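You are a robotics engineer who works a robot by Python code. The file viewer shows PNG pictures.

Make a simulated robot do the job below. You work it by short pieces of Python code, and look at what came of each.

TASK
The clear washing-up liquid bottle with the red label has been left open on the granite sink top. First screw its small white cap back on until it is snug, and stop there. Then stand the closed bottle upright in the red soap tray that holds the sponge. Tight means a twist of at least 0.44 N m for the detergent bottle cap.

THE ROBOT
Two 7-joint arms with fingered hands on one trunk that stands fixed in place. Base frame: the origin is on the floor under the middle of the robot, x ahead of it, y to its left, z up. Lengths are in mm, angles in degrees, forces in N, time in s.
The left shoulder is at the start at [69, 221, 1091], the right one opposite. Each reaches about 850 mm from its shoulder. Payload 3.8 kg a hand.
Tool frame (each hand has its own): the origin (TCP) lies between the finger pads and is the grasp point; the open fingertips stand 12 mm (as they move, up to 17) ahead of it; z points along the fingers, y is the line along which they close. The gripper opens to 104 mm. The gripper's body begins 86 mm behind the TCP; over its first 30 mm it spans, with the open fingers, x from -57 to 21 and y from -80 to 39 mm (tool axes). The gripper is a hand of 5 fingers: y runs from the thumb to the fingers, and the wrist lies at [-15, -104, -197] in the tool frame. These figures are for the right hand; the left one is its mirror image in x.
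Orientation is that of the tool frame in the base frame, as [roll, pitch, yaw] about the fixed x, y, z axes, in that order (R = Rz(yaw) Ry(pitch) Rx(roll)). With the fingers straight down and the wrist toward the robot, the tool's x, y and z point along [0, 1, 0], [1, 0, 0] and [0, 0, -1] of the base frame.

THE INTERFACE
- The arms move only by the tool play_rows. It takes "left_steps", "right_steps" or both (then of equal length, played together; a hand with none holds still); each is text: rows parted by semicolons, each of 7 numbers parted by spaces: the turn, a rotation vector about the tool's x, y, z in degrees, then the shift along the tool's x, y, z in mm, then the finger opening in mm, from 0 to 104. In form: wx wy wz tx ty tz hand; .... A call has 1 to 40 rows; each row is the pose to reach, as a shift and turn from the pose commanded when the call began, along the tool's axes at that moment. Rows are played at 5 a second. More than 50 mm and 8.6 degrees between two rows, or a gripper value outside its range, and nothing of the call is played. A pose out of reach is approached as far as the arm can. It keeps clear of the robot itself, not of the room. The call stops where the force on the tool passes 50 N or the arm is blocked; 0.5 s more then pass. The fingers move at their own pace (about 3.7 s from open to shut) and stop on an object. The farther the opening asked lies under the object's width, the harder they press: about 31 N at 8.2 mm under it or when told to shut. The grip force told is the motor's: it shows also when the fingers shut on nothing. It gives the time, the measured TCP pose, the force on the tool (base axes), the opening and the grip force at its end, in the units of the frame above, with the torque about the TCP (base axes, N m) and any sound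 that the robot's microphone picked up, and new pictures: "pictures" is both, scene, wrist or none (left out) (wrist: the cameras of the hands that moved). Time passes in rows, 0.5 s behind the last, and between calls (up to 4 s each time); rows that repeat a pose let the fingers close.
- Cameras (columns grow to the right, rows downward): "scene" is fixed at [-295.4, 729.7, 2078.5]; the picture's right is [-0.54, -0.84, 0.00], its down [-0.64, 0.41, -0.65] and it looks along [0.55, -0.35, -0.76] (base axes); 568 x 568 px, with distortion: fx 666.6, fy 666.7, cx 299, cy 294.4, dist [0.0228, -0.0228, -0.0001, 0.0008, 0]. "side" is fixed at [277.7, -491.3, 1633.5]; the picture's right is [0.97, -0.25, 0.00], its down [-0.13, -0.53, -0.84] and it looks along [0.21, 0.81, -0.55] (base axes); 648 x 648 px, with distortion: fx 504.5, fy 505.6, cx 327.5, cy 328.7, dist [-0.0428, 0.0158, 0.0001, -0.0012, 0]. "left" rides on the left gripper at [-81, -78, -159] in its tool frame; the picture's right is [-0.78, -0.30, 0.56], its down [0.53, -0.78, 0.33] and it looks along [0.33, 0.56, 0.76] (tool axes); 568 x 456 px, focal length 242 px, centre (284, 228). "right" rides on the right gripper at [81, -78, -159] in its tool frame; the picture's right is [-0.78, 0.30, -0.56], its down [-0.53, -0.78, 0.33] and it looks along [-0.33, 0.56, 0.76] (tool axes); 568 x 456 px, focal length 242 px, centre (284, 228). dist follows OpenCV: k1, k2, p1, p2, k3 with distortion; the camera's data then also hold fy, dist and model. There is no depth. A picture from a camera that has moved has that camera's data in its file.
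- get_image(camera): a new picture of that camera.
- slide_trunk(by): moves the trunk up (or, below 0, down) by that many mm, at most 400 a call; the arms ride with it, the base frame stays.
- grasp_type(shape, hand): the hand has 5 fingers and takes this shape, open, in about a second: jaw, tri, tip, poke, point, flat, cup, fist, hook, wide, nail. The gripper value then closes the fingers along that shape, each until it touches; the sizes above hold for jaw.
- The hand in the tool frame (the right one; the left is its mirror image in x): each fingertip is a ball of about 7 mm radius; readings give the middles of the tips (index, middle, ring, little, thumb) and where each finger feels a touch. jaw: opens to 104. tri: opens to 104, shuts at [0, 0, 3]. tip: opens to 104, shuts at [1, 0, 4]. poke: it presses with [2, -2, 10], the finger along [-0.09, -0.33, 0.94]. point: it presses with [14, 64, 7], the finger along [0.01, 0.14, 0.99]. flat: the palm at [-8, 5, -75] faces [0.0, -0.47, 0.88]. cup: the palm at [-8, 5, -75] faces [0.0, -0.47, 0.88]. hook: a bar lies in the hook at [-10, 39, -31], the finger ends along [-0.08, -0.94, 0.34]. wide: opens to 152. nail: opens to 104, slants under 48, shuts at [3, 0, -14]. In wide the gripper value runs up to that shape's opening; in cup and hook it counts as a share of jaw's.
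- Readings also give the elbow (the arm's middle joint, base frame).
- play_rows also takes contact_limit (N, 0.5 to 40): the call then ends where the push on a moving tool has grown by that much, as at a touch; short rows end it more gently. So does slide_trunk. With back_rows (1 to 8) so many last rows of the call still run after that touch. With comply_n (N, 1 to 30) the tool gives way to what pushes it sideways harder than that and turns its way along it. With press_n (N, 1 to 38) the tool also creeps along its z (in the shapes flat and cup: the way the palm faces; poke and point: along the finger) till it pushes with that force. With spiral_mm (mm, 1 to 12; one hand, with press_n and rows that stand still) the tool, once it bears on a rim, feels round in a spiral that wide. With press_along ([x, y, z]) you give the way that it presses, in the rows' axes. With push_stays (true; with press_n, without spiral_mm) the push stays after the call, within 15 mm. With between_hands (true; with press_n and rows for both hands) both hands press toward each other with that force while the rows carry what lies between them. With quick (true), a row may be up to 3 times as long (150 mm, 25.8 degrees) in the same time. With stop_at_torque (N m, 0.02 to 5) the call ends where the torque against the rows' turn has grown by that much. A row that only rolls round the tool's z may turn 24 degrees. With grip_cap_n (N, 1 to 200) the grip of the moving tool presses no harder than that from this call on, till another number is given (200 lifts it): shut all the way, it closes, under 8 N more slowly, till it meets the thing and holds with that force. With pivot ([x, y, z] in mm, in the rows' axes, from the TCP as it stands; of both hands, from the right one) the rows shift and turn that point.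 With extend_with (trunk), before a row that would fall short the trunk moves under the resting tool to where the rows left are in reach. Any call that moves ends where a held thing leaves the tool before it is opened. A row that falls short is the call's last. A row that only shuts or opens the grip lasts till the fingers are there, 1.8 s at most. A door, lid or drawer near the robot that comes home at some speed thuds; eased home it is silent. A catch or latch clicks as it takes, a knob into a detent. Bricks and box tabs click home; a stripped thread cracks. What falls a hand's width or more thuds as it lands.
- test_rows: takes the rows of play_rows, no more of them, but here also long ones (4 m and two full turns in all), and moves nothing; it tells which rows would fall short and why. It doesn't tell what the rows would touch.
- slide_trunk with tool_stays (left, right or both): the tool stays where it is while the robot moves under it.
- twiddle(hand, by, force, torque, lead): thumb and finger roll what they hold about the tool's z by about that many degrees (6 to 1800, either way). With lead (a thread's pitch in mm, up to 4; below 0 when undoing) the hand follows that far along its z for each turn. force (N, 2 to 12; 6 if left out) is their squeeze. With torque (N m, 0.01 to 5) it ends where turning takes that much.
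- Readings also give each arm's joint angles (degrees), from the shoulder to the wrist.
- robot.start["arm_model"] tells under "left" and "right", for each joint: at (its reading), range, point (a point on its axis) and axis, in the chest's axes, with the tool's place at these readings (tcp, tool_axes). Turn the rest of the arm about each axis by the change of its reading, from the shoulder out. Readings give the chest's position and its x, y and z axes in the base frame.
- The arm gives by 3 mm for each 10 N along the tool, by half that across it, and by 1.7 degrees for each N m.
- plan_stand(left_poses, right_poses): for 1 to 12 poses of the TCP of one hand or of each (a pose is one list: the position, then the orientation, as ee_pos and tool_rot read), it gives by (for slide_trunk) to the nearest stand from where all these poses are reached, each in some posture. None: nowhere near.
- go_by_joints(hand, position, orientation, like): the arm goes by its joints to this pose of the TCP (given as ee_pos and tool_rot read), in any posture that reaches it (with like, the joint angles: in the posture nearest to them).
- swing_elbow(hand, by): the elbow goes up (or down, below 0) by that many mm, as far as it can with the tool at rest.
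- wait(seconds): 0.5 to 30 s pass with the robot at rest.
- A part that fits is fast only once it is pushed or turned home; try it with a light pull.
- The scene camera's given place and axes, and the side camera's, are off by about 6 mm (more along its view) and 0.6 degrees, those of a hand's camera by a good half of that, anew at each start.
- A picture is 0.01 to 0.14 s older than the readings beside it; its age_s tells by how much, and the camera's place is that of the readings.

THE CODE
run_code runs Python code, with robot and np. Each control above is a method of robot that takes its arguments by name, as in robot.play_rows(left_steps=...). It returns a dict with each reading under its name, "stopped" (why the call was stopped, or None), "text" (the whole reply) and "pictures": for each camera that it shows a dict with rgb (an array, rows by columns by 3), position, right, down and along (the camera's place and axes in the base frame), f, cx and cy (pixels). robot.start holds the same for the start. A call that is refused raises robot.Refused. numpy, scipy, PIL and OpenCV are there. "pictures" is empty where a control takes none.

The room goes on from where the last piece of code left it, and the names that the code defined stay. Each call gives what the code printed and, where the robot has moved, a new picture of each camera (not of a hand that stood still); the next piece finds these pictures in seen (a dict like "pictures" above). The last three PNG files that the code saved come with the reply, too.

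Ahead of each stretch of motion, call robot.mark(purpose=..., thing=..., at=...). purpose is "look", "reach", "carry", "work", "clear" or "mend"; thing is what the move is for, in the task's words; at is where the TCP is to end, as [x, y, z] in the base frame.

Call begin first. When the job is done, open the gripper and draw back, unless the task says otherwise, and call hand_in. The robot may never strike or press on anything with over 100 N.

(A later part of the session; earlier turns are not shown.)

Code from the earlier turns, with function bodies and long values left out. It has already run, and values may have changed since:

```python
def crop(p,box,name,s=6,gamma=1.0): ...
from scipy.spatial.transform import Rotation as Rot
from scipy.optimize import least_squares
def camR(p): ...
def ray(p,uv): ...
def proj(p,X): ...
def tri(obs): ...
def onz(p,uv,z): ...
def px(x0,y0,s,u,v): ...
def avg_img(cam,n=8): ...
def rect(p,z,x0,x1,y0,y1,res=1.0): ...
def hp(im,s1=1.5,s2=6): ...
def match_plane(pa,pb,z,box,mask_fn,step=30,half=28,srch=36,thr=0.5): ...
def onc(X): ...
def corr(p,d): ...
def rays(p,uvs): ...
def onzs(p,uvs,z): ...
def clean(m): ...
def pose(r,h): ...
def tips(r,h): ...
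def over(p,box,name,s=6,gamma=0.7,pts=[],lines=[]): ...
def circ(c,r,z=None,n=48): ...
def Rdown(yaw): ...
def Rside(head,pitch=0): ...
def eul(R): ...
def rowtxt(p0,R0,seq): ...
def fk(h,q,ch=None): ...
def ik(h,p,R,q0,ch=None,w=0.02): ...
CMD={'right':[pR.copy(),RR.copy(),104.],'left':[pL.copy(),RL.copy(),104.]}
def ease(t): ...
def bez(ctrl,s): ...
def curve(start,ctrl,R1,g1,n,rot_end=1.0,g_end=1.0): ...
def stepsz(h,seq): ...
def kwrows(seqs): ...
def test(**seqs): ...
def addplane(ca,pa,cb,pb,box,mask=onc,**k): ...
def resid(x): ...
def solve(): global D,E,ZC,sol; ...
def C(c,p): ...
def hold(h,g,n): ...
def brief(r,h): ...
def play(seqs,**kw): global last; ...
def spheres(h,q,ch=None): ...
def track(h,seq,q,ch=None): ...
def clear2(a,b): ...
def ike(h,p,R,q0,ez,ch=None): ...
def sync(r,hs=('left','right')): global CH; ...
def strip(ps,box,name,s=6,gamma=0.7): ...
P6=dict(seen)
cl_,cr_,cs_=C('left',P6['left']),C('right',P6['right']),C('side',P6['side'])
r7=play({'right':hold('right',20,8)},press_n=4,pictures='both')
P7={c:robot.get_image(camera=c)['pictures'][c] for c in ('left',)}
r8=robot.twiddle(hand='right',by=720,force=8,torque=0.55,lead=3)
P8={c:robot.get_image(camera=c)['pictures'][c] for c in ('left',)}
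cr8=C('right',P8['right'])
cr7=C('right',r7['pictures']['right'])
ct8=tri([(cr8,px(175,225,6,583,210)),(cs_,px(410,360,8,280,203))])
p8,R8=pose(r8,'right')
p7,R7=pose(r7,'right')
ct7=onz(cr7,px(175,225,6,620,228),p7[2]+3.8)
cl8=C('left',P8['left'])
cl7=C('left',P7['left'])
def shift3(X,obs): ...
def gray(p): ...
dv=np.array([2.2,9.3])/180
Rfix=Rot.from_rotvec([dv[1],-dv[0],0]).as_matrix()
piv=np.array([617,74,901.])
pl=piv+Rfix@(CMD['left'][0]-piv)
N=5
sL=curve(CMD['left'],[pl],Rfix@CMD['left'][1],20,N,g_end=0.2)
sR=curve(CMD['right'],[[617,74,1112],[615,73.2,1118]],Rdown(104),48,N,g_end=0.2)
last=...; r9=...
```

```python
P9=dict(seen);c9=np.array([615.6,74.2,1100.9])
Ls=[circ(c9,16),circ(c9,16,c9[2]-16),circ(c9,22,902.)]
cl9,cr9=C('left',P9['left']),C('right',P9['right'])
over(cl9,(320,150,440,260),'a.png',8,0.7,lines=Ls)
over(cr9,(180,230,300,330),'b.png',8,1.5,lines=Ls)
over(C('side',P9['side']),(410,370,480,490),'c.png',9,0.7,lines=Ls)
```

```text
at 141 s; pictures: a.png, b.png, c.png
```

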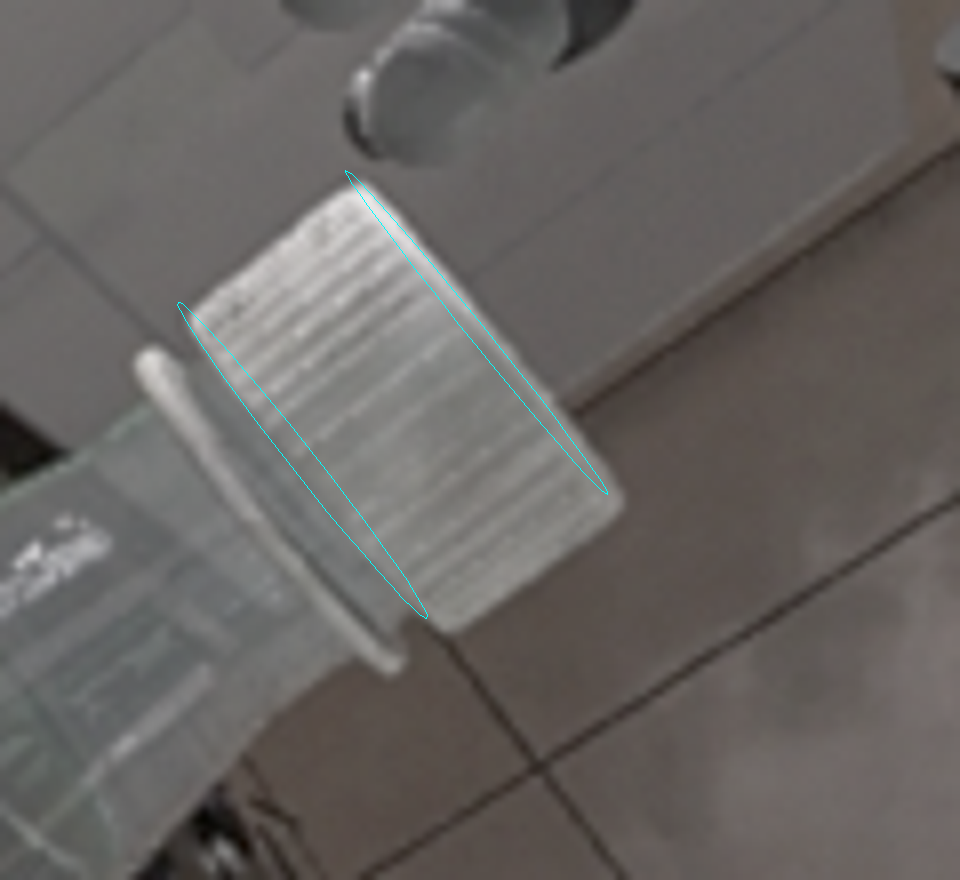

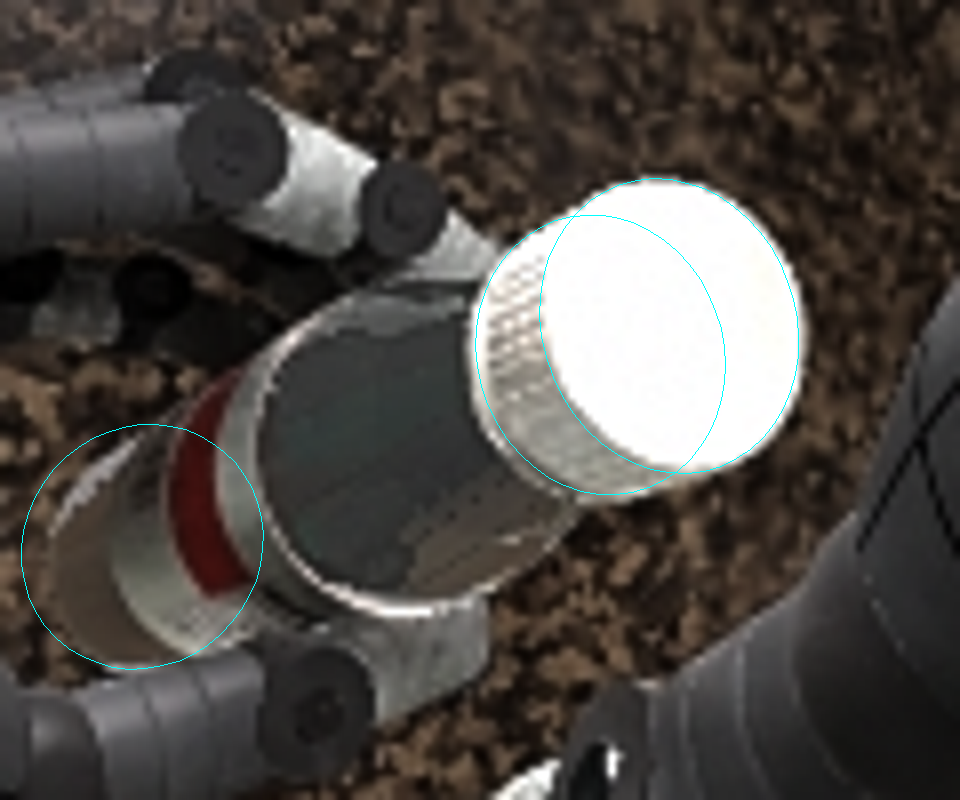

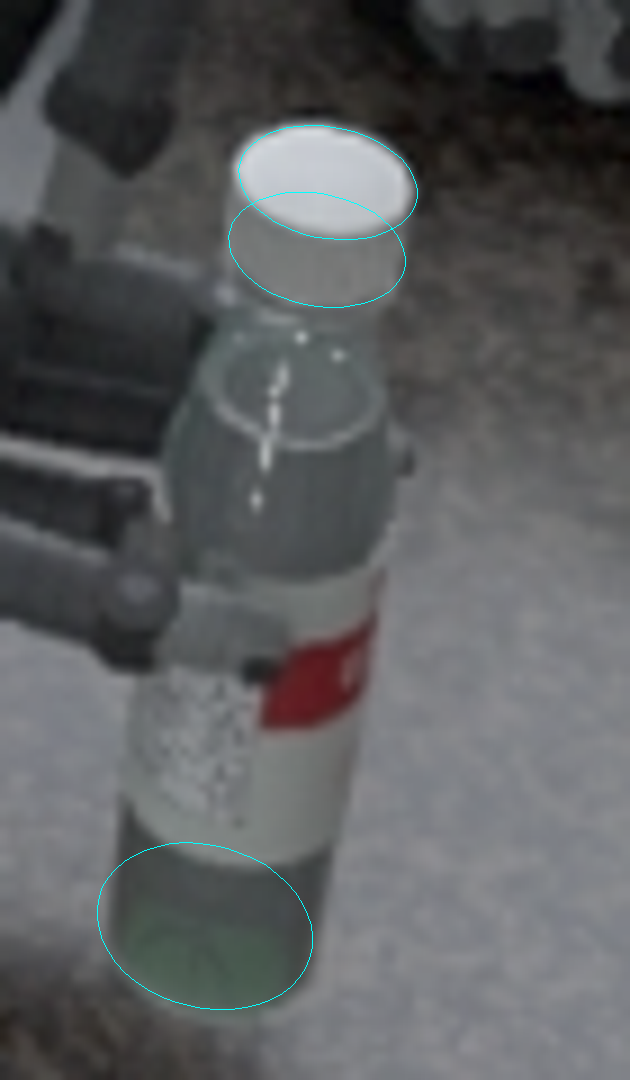

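```python
p9,R9=pose(r9,'right');imp=P9['right']['position']-R9@np.array([81,-78,-159]);print(imp)
c9=onz(cr9,proj(cr9,[615.6,74.2,1100.9])[0]+np.array([4,2])/8,1101.2)
sh=(c9-imp)[:2]-np.array([1.15,0.94])-np.array([0.9,-0.3]);print(c9,sh)
sh=0.6*sh+0.4*(np.array([613.9,72.9])-[615.5,73.7])
pt=np.r_[CMD['right'][0][:2]+sh,1096.5];print(pt)
robot.mark(purpose='reach',thing='small white cap',at=pt.tolist())
sR=curve(CMD['right'],[pt+[0,0,10],pt],Rdown(104),42,9)
sR+=[(pt,Rdown(104),12)]*5
r10=play({'right':sR},pictures='both');brief(r10,'left')
P10={c:robot.get_image(camera=c)['pictures'][c] for c in ('left',)}
crop(P10['left'],(320,150,440,260),'a.png',8,0.7)
```

```text
[ 615.98   73.35 1118.89]
[ 615.59   73.79 1101.2 ] [-2.44 -0.2 ]
[ 612.9    72.76 1096.5 ]
t 144.8 stopped None
  right_ee_pos [615.2, 72.9, 1096.1]
  right_tool_rot [179.7, -0.3, 103.7]
  right_force [0.0, -0.9, 1.0]
  right_mean force [0.13, 0.28, -0.08]
  right_wrist_torque [0.01, -0.02, -0.06]
  right_gripper_width 23.4
  right_grip_force 31.5
  right_shape tri
  right_fingertips [[8.7, 19.0, 4.2], [-10.5, 17.9, 3.4], [-24.3, -5.9, -65.1], [-36.8, -5.6, -70.6], [-0.3, -18.2, 1.8]]
  right_touch [[7.8, 15.0, 4.5], [-6.7, 15.1, 4.6], None, None, [0.1, -15.2, 2.3]]
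  right_joint angles [105.0, 7.8, -93.6, 66.2, -106.6, 66.3, -130.1]
  right_elbow [320.0, -233.1, 1276.3]
  right joints allow a turn about the tool's z of [60.0, -30.0]
  trunk travel left (down, up) [-295.0, 161.0]
  chest position [-8.4, -0.6, 1222.7]
t 144.8 stopped None
  left_ee_pos [618.0, 67.7, 1013.6]
  left_tool_rot [121.4, 86.1, 71.7]
  left_force [0.2, -0.1, -1.2]
  left_mean force [-0.07, 0.56, -0.87]
  left_wrist_torque [0.03, -0.04, 0.04]
  left_gripper_width 30.8
  left_grip_force 30.5
  left_shape jaw
  left_fingertips [[-4.6, 24.6, 3.7], [11.0, 23.9, 2.5], [26.5, 23.0, 0.1], [43.8, 20.7, -11.9], [-1.1, -24.9, 3.6]]
  left_touch [[-5.5, 19.8, 3.8], [10.8, 19.4, 2.3], [26.9, 19.7, -0.7], [42.5, 16.1, -11.7], [0.0, -21.2, 1.8]]
  left_joint angles [19.2, 21.7, -30.1, 100.1, -34.2, -22.5, 144.9]
  left_elbow [129.3, 314.1, 958.5]
  trunk travel left (down, up) [-295.0, 161.0]
  chest position [-8.4, -0.6, 1222.7]
at 145 s; pictures: scene, right, side, a.png
```

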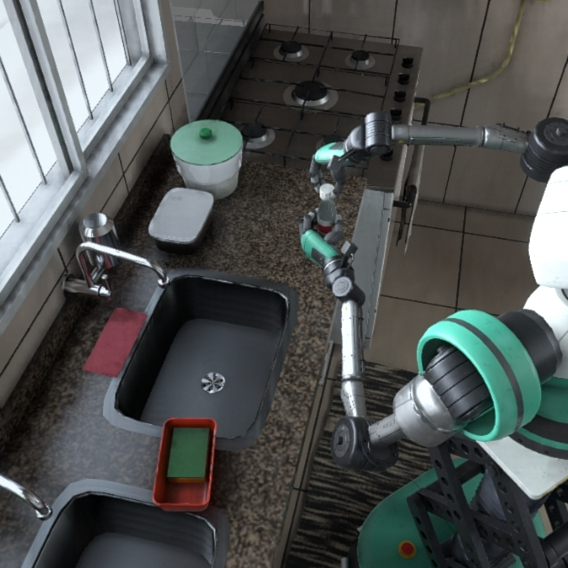

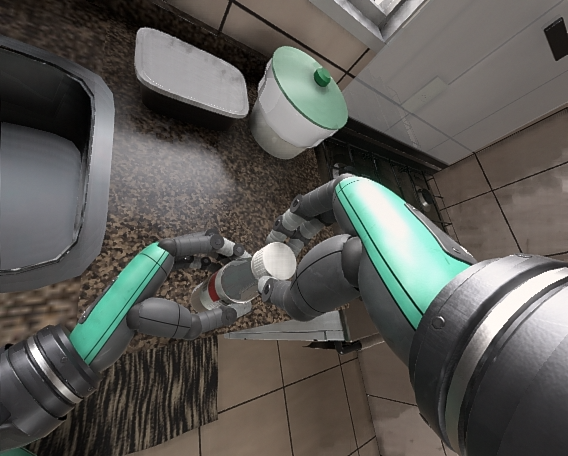

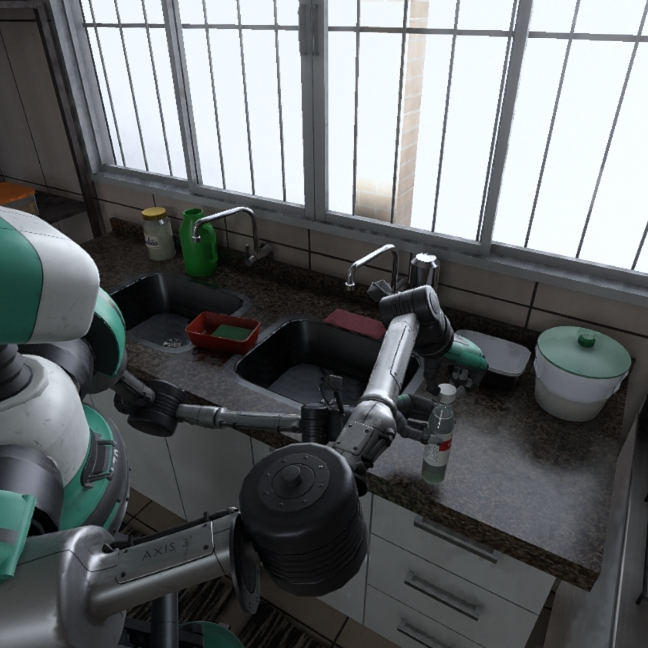

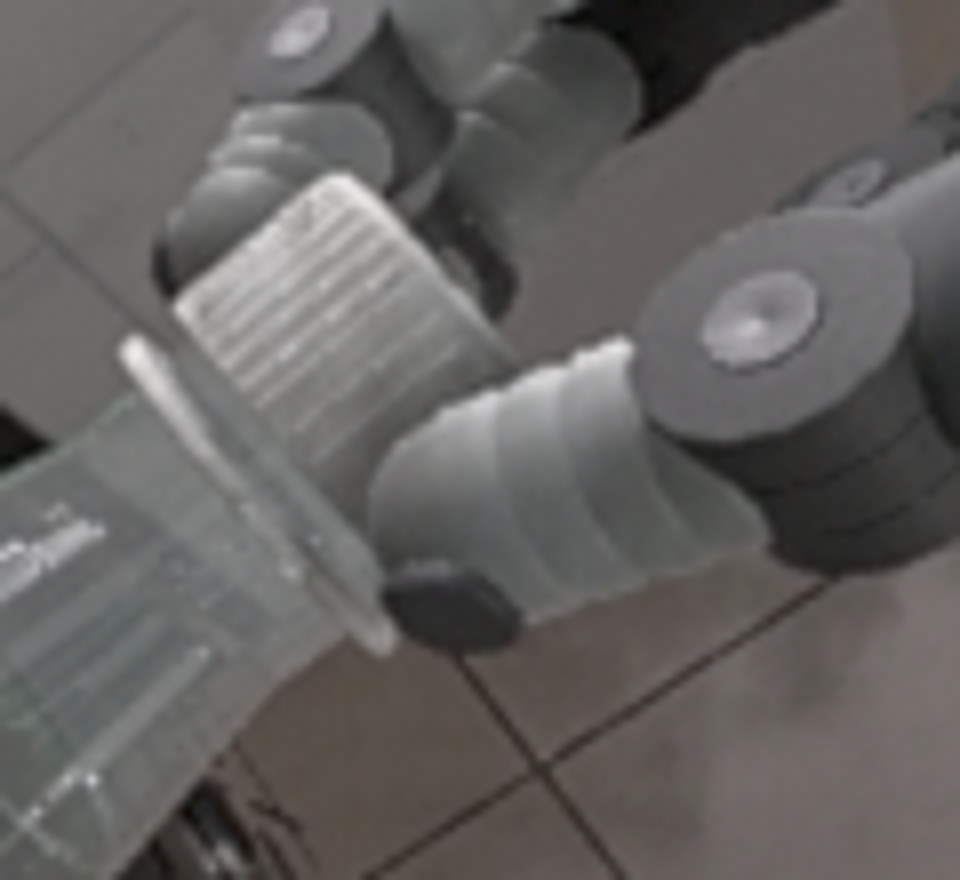

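```python
def turnrows(n,step):
    p0,R0,g=CMD['right'];pv=p0+R0@np.array([0,0.7,0]);out=[]
    for i in range(1,n+1):
        R=R0@Rot.from_euler('z',i*step,degrees=True).as_matrix()
        out.append((pv-R@np.array([0,0.7,0])+R0[:,2]*3*i*step/360,R,g))
    return out
sR=turnrows(34,1.5)
if test(right=sR):
    robot.mark(purpose='work',thing='small white cap',at=pt.tolist())
    r11=play({'right':sR},stop_at_torque=0.54,pictures='both');brief(r11,'left')
    P11={c:robot.get_image(camera=c)['pictures'][c] for c in ('left',)}
    strip([P10['left'],P11['left']],(160,160,420,370),'a.png',3,0.6)
```

```text
{'right': (np.float64(0.022182685228721893), 1.5001104920891346)}
every row is in reach
right fingertips at the last pose, as now bent (base frame): [[634.0, 69.0, 1092.0], [623.0, 55.0, 1093.0], [596.0, 55.0, 1162.0], [587.0, 46.0, 1167.0], [599.0, 86.0, 1094.0]]
t 155.9 stopped stopped in row 23 (right hand): the torque grew by the amount asked; the commanded pose is now the measured one
  right_ee_pos [615.6, 73.4, 1096.0]
  right_tool_rot [-179.9, -0.6, 73.5]
  right_force [0.5, 0.8, -0.9]
  right_wrist_torque [0.02, 0.03, 0.48]
  right_gripper_width 21.7
  right_grip_force 31.0
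  right_shape tri
  right_fingertips [[9.2, 17.8, 2.7], [-10.5, 19.5, 3.6], [-24.4, -4.1, -66.2], [-36.7, -5.2, -71.0], [-3.1, -18.6, 1.6]]
  right_touch [[6.9, 13.8, 3.0], [-8.4, 15.3, 4.2], None, None, [-1.6, -14.6, 1.8]]
  right_joint angles [105.0, -2.6, -93.6, 56.4, -114.3, 83.0, -103.1]
  right_elbow [315.4, -178.5, 1272.1]
  right joints allow a turn about the tool's z of [30.0, -60.0]
  trunk travel left (down, up) [-294.0, 162.0]
  chest position [-8.1, -0.8, 1222.9]
  stopped in row 23 (right hand) the torque grew by the amount asked; the commanded pose is now the measured one
t 155.9 stopped stopped in row 23 (right hand): the torque grew by the amount asked; the commanded pose is now the measured one
  left_ee_pos [616.4, 65.9, 1014.1]
  left_tool_rot [120.7, 85.9, 69.5]
  left_force [-1.2, -0.9, -0.7]
  left_wrist_torque [0.08, -0.09, -0.47]
  left_gripper_width 29.7
  left_grip_force 31.3
  left_shape jaw
  left_fingertips [[-4.6, 24.6, 3.7], [11.0, 23.9, 2.5], [26.9, 23.8, -0.2], [43.1, 21.9, -12.4], [-0.6, -22.8, 1.9]]
  left_touch [[-4.9, 20.4, 3.0], [10.7, 19.0, 1.8], [26.9, 18.6, -1.4], [43.4, 17.8, -11.5], [0.3, -19.5, 1.7]]
  left_joint angles [19.7, 22.8, -30.5, 99.9, -32.9, -21.1, 144.8]
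  left_elbow [129.1, 316.0, 961.7]
  trunk travel left (down, up) [-294.0, 162.0]
  chest position [-8.1, -0.8, 1222.9]
  stopped in row 23 (right hand) the torque grew by the amount asked; the commanded pose is now the measured one
at 156 s; pictures: scene, right, side, a.png
```

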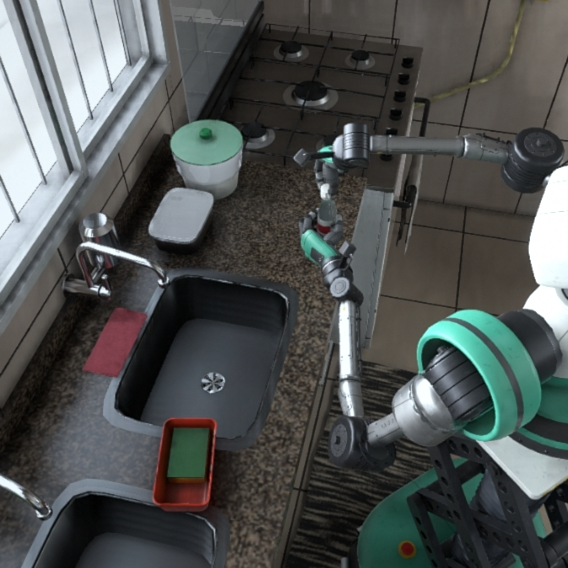

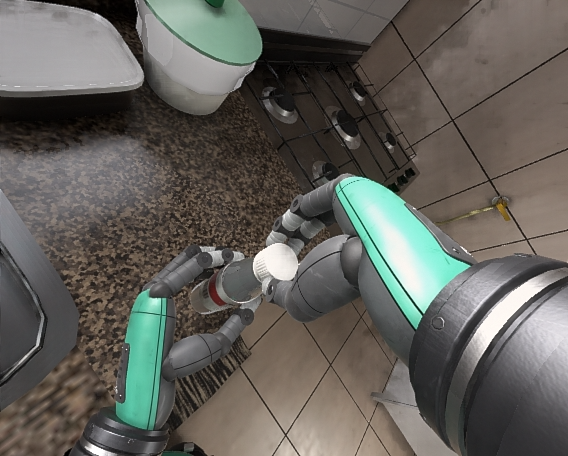

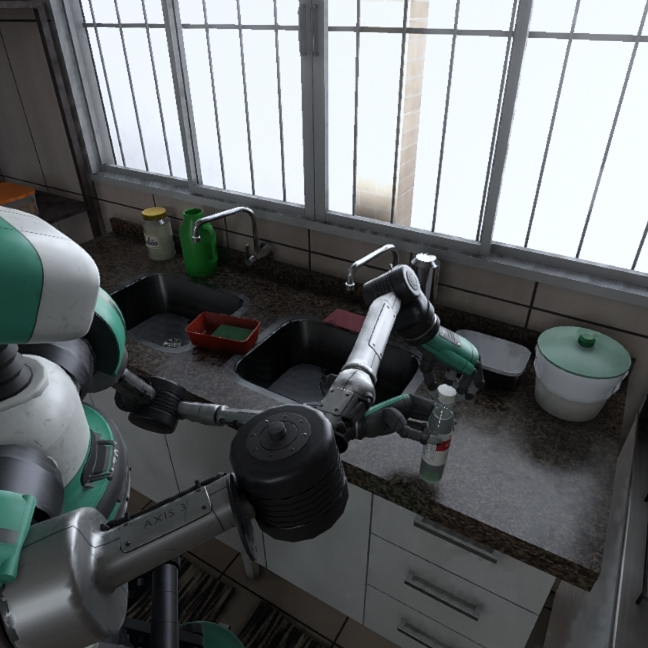

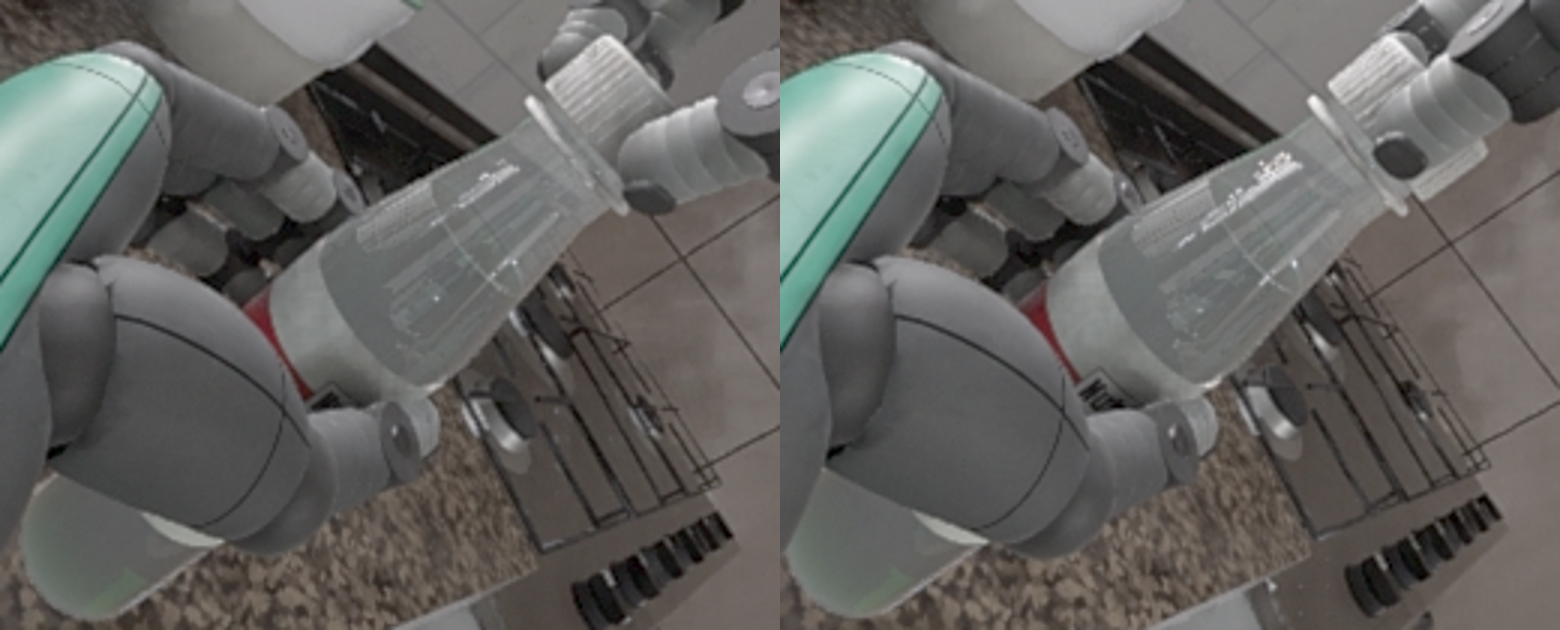

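```python
sR=turnrows(7,1.1)
r12=play({'right':sR},stop_at_torque=0.13,pictures='both');brief(r12,'left')
P12={c:robot.get_image(camera=c)['pictures'][c] for c in ('left',)}
strip([P11['left'],P12['left']],(160,160,420,370),'a.png',3,0.6)
```

```text
t 162.1 stopped stopped in row 5 (right hand): the torque grew by the amount asked; the commanded pose is now the measured one
  right_ee_pos [615.3, 74.0, 1096.2]
  right_tool_rot [-179.9, -0.7, 70.3]
  right_force [0.0, 0.7, 0.1]
  right_wrist_torque [0.0, -0.05, 0.5]
  right_gripper_width 21.6
  right_grip_force 30.9
  right_shape tri
  right_fingertips [[9.2, 17.8, 2.7], [-10.5, 19.5, 3.6], [-24.4, -4.1, -66.2], [-36.7, -5.2, -71.0], [-3.1, -18.6, 1.6]]
  right_touch [[7.2, 13.8, 2.9], [-8.0, 14.6, 4.3], None, None, [-1.7, -14.7, 1.4]]
  right_joint angles [105.0, -4.2, -93.9, 54.2, -114.3, 84.4, -100.7]
  right_elbow [314.2, -168.7, 1273.6]
  right joints allow a turn about the tool's z of [20.0, -60.0]
  trunk travel left (down, up) [-294.0, 162.0]
  chest position [-8.2, -0.6, 1222.9]
  stopped in row 5 (right hand) the torque grew by the amount asked; the commanded pose is now the measured one
t 162.1 stopped stopped in row 5 (right hand): the torque grew by the amount asked; the commanded pose is now the measured one
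  left_ee_pos [616.5, 67.2, 1015.2]
  left_tool_rot [122.6, 86.0, 71.4]
  left_force [-0.6, 0.1, -2.0]
  left_wrist_torque [0.01, -0.03, -0.55]
  left_gripper_width 29.9
  left_grip_force 31.1
  left_shape jaw
  left_fingertips [[-6.3, 23.8, 3.6], [11.0, 23.9, 2.5], [27.2, 23.8, -0.2], [43.1, 21.9, -12.4], [-0.6, -22.8, 1.9]]
  left_touch [[-7.4, 20.5, 4.0], [10.6, 20.1, 2.3], [26.9, 19.9, -2.5], [42.0, 17.9, -12.0], [0.1, -19.8, 1.5]]
  left_joint angles [19.6, 22.8, -30.5, 99.9, -32.8, -21.3, 144.8]
  left_elbow [129.1, 316.0, 961.7]
  trunk travel left (down, up) [-294.0, 162.0]
  chest position [-8.2, -0.6, 1222.9]
  stopped in row 5 (right hand) the torque grew by the amount asked; the commanded pose is now the measured one
at 162 s; pictures: scene, right, side, a.png
```

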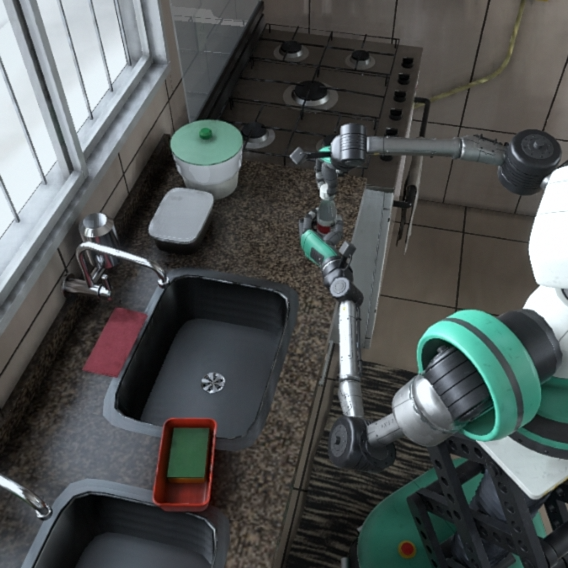

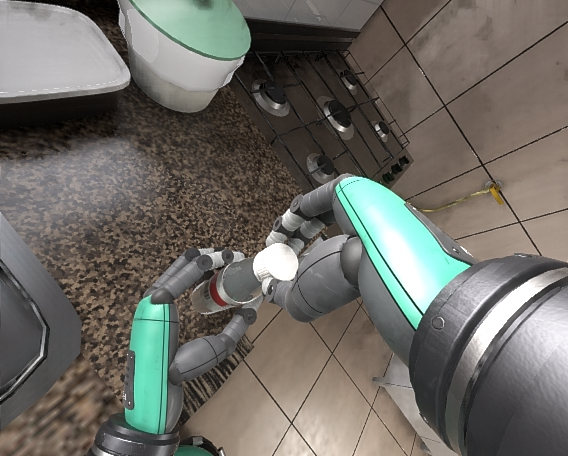

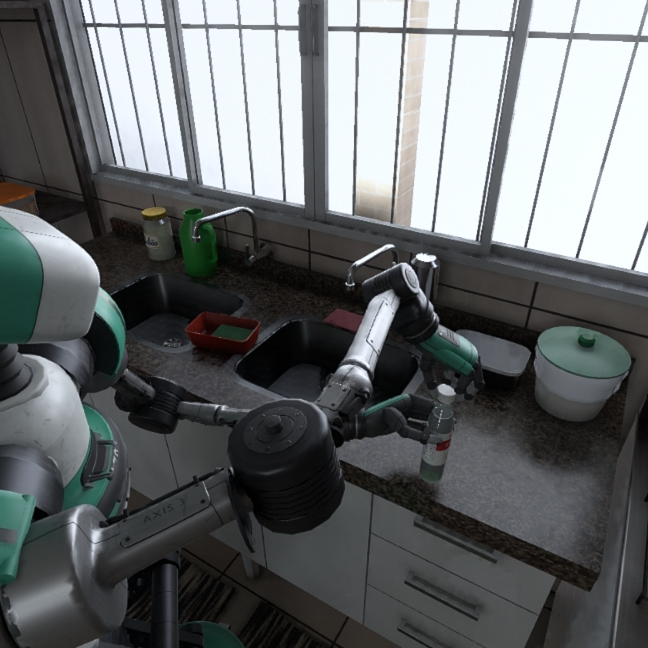

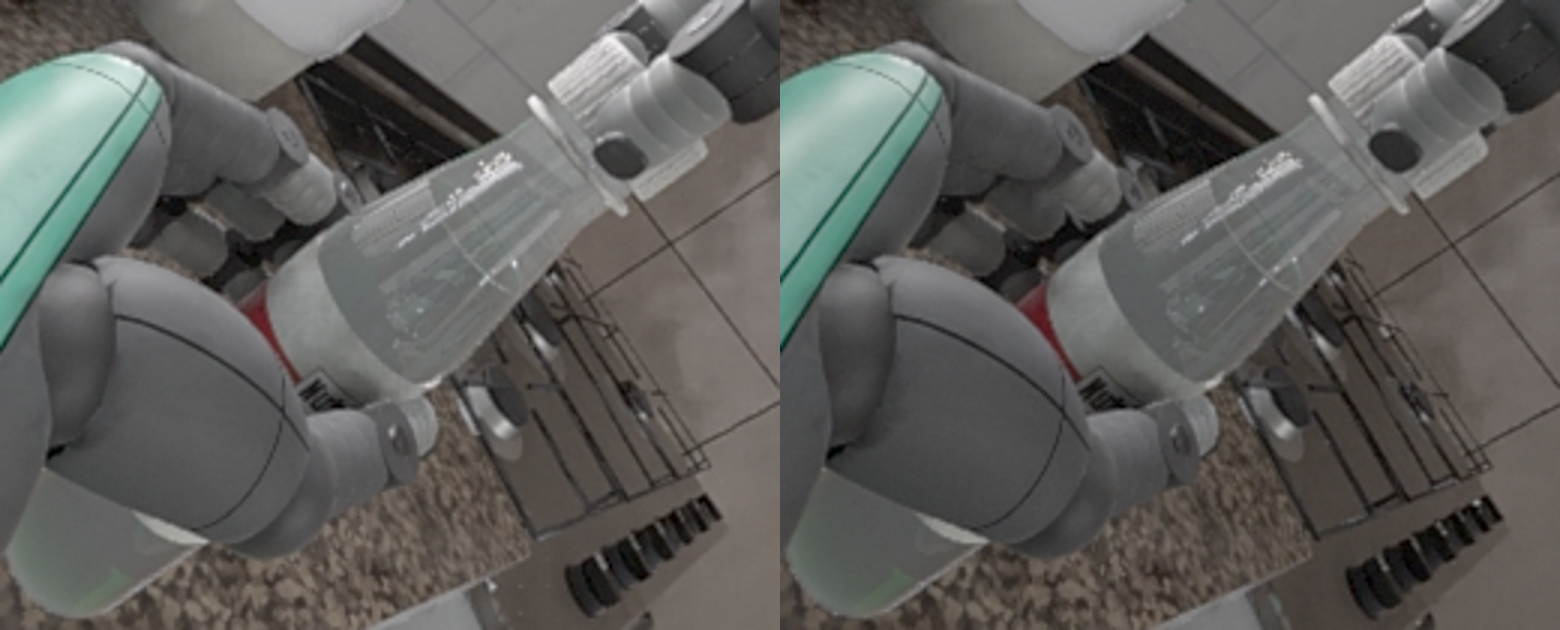

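```python
def Rz(a): return Rot.from_euler('z',a,degrees=True).as_matrix()
pl0,Rl0,gl=CMD['left'];print(pl0,Rl0)
bax=np.array([615.5,74.5,900.5])   # middle of the bottle's foot now
off=bax-pl0
TT=np.array([235.5,628.5,968.])
def carry(dh,n=20):
    pe=TT-Rz(dh)@off
    return curve(CMD['left'],[pl0+[-5,15,60],[540,370,1095],[360,560,1095],pe],Rz(dh)@Rl0,20,n)
for dh in (45,60,75,90,105,120):
    s=carry(dh);b=track('left',s,np.array(last['left_joint angles']))
    print(dh,[round(e) for q,e in b],b[-1][0].round(),fk('left',b[-1][0])[2][[3,5]].round().tolist())
    s2=s+[(s[-1][0]+[0,0,-k],s[-1][1],20) for k in (20,40,65)]
    r=robot.test_rows(**kwrows({'left':s2}));print(stepsz('left',s),r['text'].split('\n')[0])
```

```text
[ 618.65   68.28 1011.68] [[ 0.02  0.77  0.64]
 [ 0.06  0.64 -0.77]
 [-1.    0.05 -0.03]]
45 [0, 0, 0, 0, 0, 0, 0, 0, 0, 0, 0, 0, 0, 0, 0, 0, 0, 0, 0, 0] [-60.  15.  64. 122. -10.   5. 155.] [[-212.0, 325.0, 1089.0], [36.0, 540.0, 1065.0]]
(np.float64(60.37557281610155), 3.085539768415827) every row is in reach
60 [0, 0, 0, 0, 0, 0, 0, 0, 0, 0, 0, 0, 0, 0, 0, 0, 0, 0, 0, 0] [-52.  10.  60. 131. -19. -15. 155.] [[-198.0, 295.0, 1051.0], [66.0, 492.0, 1065.0]]
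(np.float64(60.431913810103026), 4.114053024554433) every row is in reach
75 [0, 0, 0, 0, 0, 0, 0, 0, 0, 0, 0, 0, 0, 0, 0, 0, 0, 0, 0, 0] [-44.   8.  53. 136. -31. -36. 155.] [[-172.0, 284.0, 1016.0], [107.0, 452.0, 1065.0]]
(np.float64(60.49969399492056), 5.142566280693055) every row is in reach
90 [0, 0, 0, 0, 0, 0, 0, 0, 0, 0, 0, 0, 0, 0, 0, 0, 0, 0, 0, 0] [-34.   9.  45. 137. -44. -56. 154.] [[-130.0, 286.0, 983.0], [157.0, 425.0, 1065.0]]
(np.float64(60.57426431206276), 6.1710795368316536) every row is in reach
105 [0, 0, 0, 0, 0, 0, 0, 0, 0, 0, 0, 0, 0, 0, 0, 0, 0, 0, 0, 0] [-22.  10.  38. 133. -57. -73. 151.] [[-72.0, 289.0, 953.0], [212.0, 412.0, 1065.0]]
(np.float64(60.650527600372236), 7.199592792970252) every row is in reach
120 [0, 0, 0, 0, 0, 0, 0, 0, 0, 0, 0, 0, 0, 0, 0, 0, 0, 0, 0, 0] [ -9.  10.  33. 124. -70. -85. 148.] [[-8.0, 289.0, 937.0], [269.0, 413.0, 1065.0]]
(np.float64(60.72328997748013), 8.22810604910888) every row is in reach
at 168 s; pictures: scene, side
```

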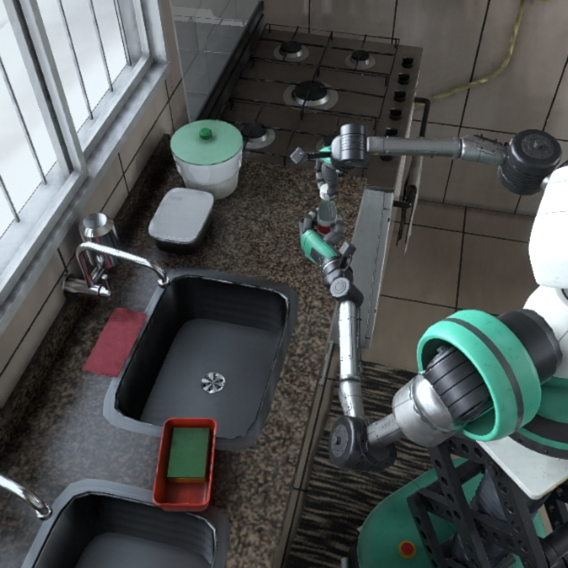

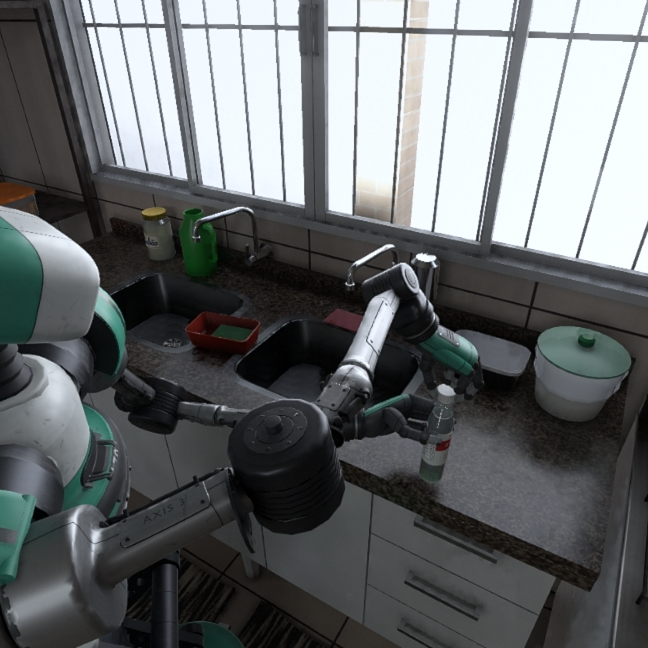

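```python
p0,R0,_=CMD['right']
sR=[(p0,R0,g) for g in (34,44)]+curve([p0,R0,44],[p0+[0,0,70],[580,0,1190],[520,-130,1200]],Rdown(90),75,12,g_end=0.5)
if test(right=sR):
    robot.mark(purpose='clear',thing='small white cap',at=[520,-130,1200])
    r13=play({'right':sR},pictures='both');brief(r13,'left')
    P13={c:robot.get_image(camera=c)['pictures'][c] for c in ('left','side','right','scene')}
    c9=np.array([615.6,74.2,1100.9]);Ls=[circ(c9,16),circ(c9,16,c9[2]-16),circ(c9,22,902.),circ(c9,22,950.),circ(c9,22,1024.)]
    over(C('left',P13['left']),(150,150,420,380),'a.png',4,0.6,lines=Ls)
    over(C('side',P13['side']),(410,370,480,490),'b.png',9,0.7,lines=Ls)
    crop(P13['left'],(325,160,410,245),'c.png',10,0.7)
```

```text
{'right': (np.float64(33.98712551572817), 2.241715053130538)}
every row is in reach
right fingertips at the last pose, as now bent (base frame): [[533.0, -119.0, 1197.0], [535.0, -138.0, 1196.0], [511.0, -153.0, 1266.0], [510.0, -165.0, 1271.0], [498.0, -131.0, 1198.0]]
t 175.6 stopped None
  right_ee_pos [514.6, -128.5, 1200.1]
  right_tool_rot [-180.0, 0.0, 88.8]
  right_force [0.2, 0.6, 0.2]
  right_wrist_torque [0.01, 0.02, 0.0]
  right_gripper_width 77.6
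  right_grip_force 0.1
  right_shape tri
  right_fingertips [[8.9, 44.2, 3.8], [-8.4, 43.4, 3.7], [-25.2, -7.6, -55.1], [-36.8, -9.3, -61.3], [-0.3, -46.7, 3.1]]
  right_joint angles [113.6, 45.2, -83.7, 104.9, -103.7, 87.8, -119.7]
  right_elbow [245.4, -408.7, 1298.2]
  right joints allow a turn about the tool's z of [110.0, -40.0]
  trunk travel left (down, up) [-294.0, 162.0]
  chest position [-8.5, -1.0, 1222.9]
t 175.6 stopped None
  left_ee_pos [616.6, 66.8, 1014.2]
  left_tool_rot [122.6, 86.0, 71.4]
  left_force [0.0, 0.3, -4.2]
  left_wrist_torque [0.01, 0.0, 0.0]
  left_gripper_width 30.5
  left_grip_force 31.2
  left_shape jaw
  left_fingertips [[-4.8, 23.1, 4.8], [10.7, 23.3, 2.3], [27.3, 23.7, -0.9], [43.1, 19.9, -13.0], [0.0, -24.3, 2.5]]
  left_touch [[-5.5, 19.3, 3.2], [10.5, 18.7, 0.7], [27.2, 17.6, -2.6], [43.1, 15.9, -12.0], [0.2, -21.4, 2.1]]
  left_joint angles [19.6, 22.8, -30.5, 100.1, -32.6, -21.4, 144.6]
  left_elbow [129.1, 316.0, 961.7]
  trunk travel left (down, up) [-294.0, 162.0]
  chest position [-8.5, -1.0, 1222.9]
at 176 s; pictures: scene, right, side, a.png, b.png, c.png
```

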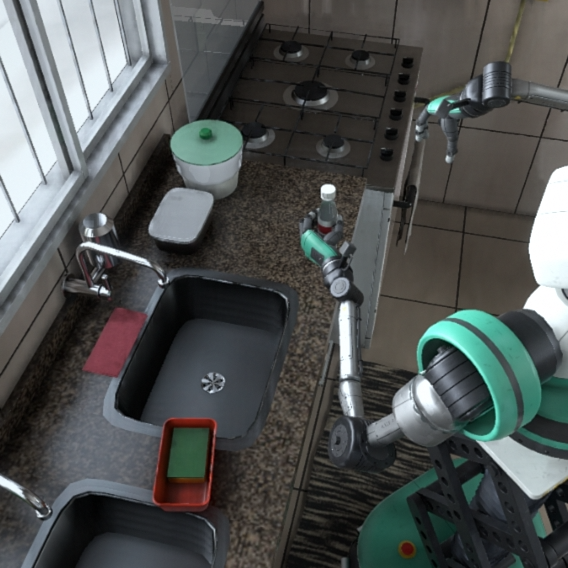

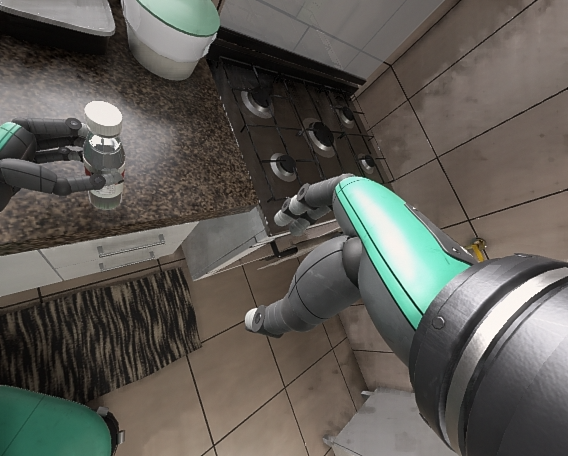

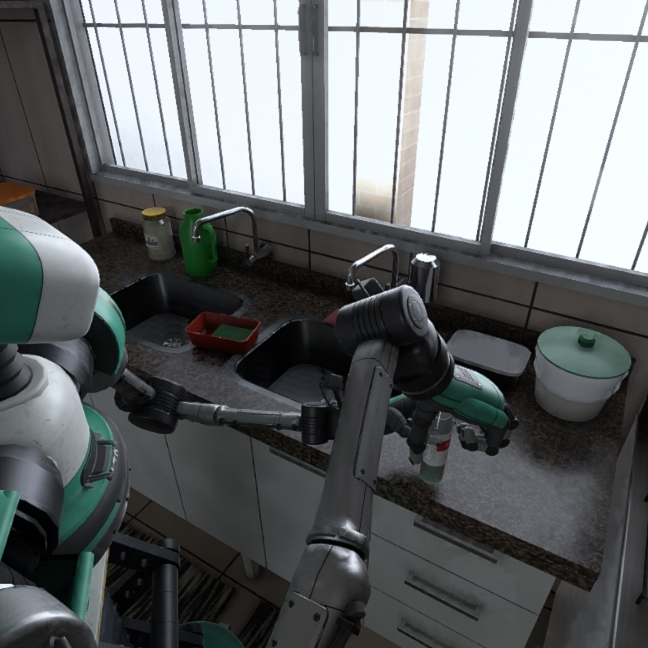

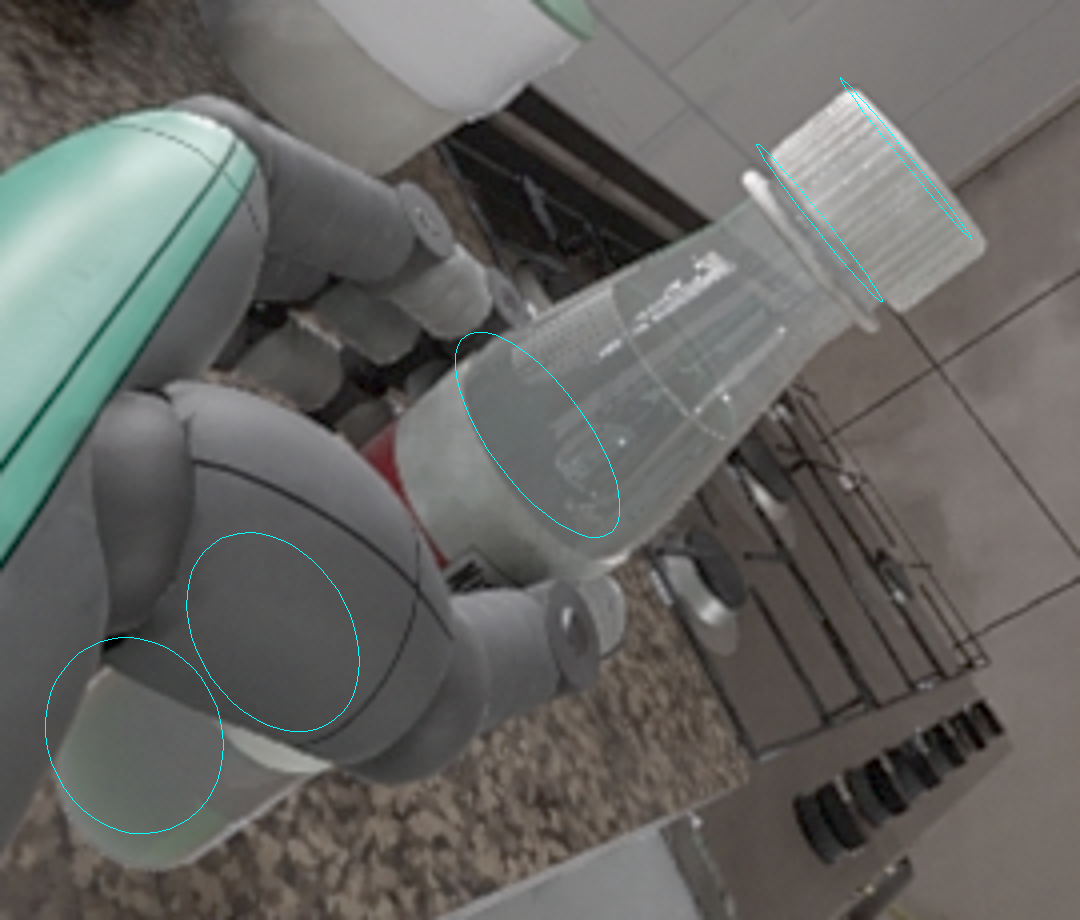

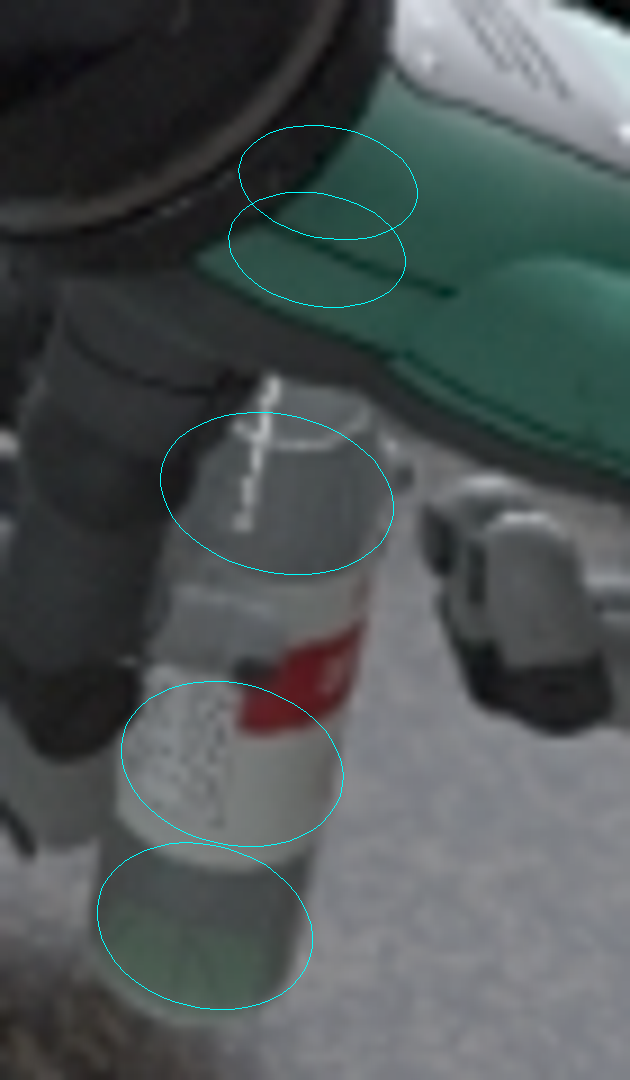

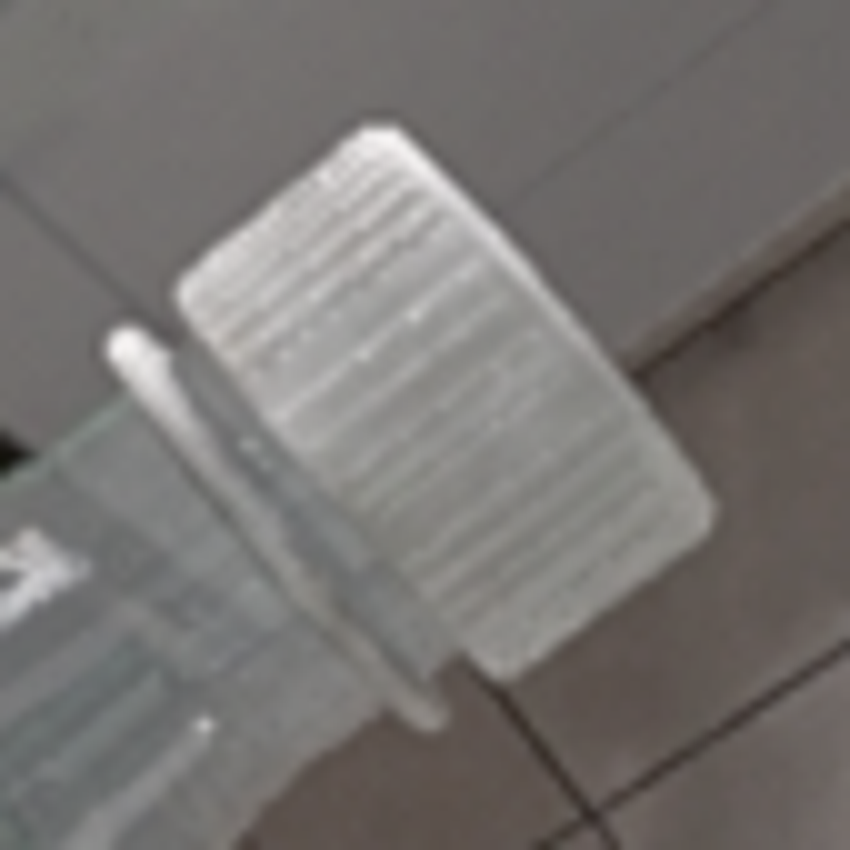

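```python
sync(r13)
pl0,Rl0,gl=CMD['left']
bax=np.array([613,72,901.]);dv=np.array([1.5,1.0])/200;Rfix=Rot.from_rotvec([dv[1],-dv[0],0]).as_matrix()
foot_t=Rl0.T@(bax-pl0);top_t=Rl0.T@(np.array([614.5,73,1101.3])-pl0)
Re=Rz(72)@Rfix@Rl0;pe=TT-Re@foot_t
s=curve(CMD['left'],[pl0+[-5,15,60],[540,370,1095],[360,560,1095],pe],Re,20,28)
if test(left=s):
    robot.mark(purpose='carry',thing='closed washing-up liquid bottle',at=[float(pe[0]),float(pe[1]),1019])
    r14=play({'left':s},pictures='both')
```

```text
{'left': (np.float64(43.25570374874167), 3.531133102162593)}
every row is in reach
left fingertips at the last pose, as now bent (base frame): [[238.0, 652.0, 1086.0], [236.0, 653.0, 1069.0], [232.0, 653.0, 1053.0], [220.0, 647.0, 1038.0], [253.0, 607.0, 1078.0]]
t 185.7 stopped None
  left_ee_pos [241.8, 629.8, 1079.5]
  left_tool_rot [117.8, 85.5, 138.5]
  left_force [0.1, 0.1, -2.6]
  left_wrist_torque [0.02, 0.04, 0.0]
  left_gripper_width 30.1
  left_grip_force 30.7
  left_shape jaw
  left_fingertips [[-4.8, 23.1, 4.8], [12.0, 23.5, 2.5], [27.8, 22.7, -0.1], [44.8, 20.8, -13.1], [0.8, -24.7, 3.5]]
  left_touch [[-5.1, 19.2, 2.7], [11.1, 17.6, 1.3], [26.9, 17.8, -1.8], [43.2, 15.7, -12.6], [0.5, -20.7, 1.8]]
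  left_joint angles [-42.5, 4.9, 56.4, 135.0, -23.4, -27.8, 146.9]
  left_elbow [-170.2, 268.3, 1008.8]
  left joints allow a turn about the tool's z of [30.0, -110.0]
  trunk travel left (down, up) [-294.0, 162.0]
  chest position [-8.7, -0.4, 1222.8]
at 186 s; pictures: scene, left, side
```

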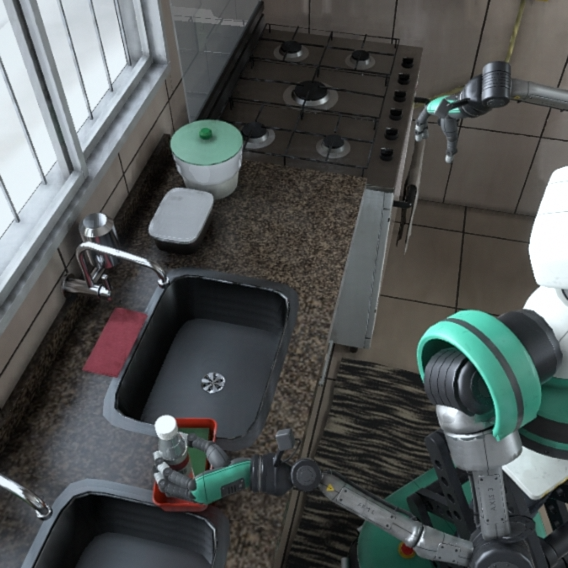

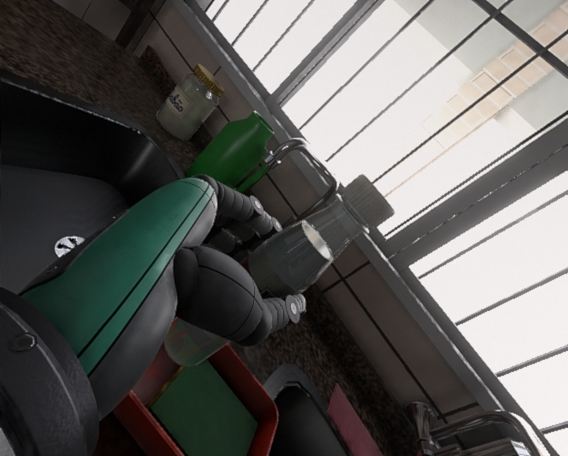

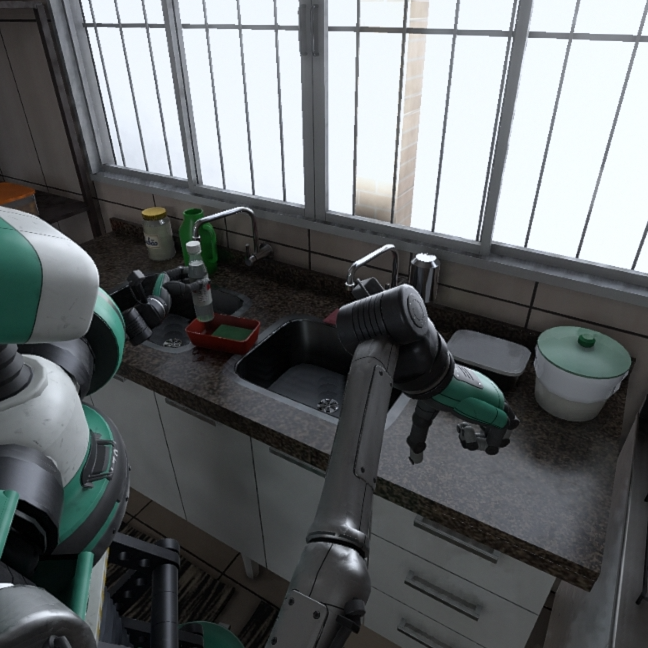

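```python
P14=dict(seen);p14,R14=pose(r14,'left')
ft=p14+R14@foot_t;tp=p14+R14@top_t;print(ft,tp,pe)
SP=np.array([[274.85,642.83,932],[239.01,587.19,932],[321.93,533.35,932],[359.05,590.44,932],[274.85,642.83,932]])
RIM=np.array([[234,683,950],[369,597,952],[322,520,951],[186,607,950],[234,683,950.]])
Ls=[SP,RIM,circ(ft,21),circ(tp,16),circ(ft,21,906)]
over(C('left',P14['left']),(100,300,300,456),'a.png',6,0.5,lines=Ls)
over(C('side',P14['side']),(170,230,280,365),'b.png',8,0.6,lines=Ls)
over(C('scene',P14['scene']),(135,400,245,525),'c.png',8,0.7,lines=Ls)
```

```text
[235.42 629.16 966.31] [ 235.5   628.83 1166.61] [ 241.83  629.33 1081.2 ]
at 186 s; pictures: a.png, b.png, c.png
```

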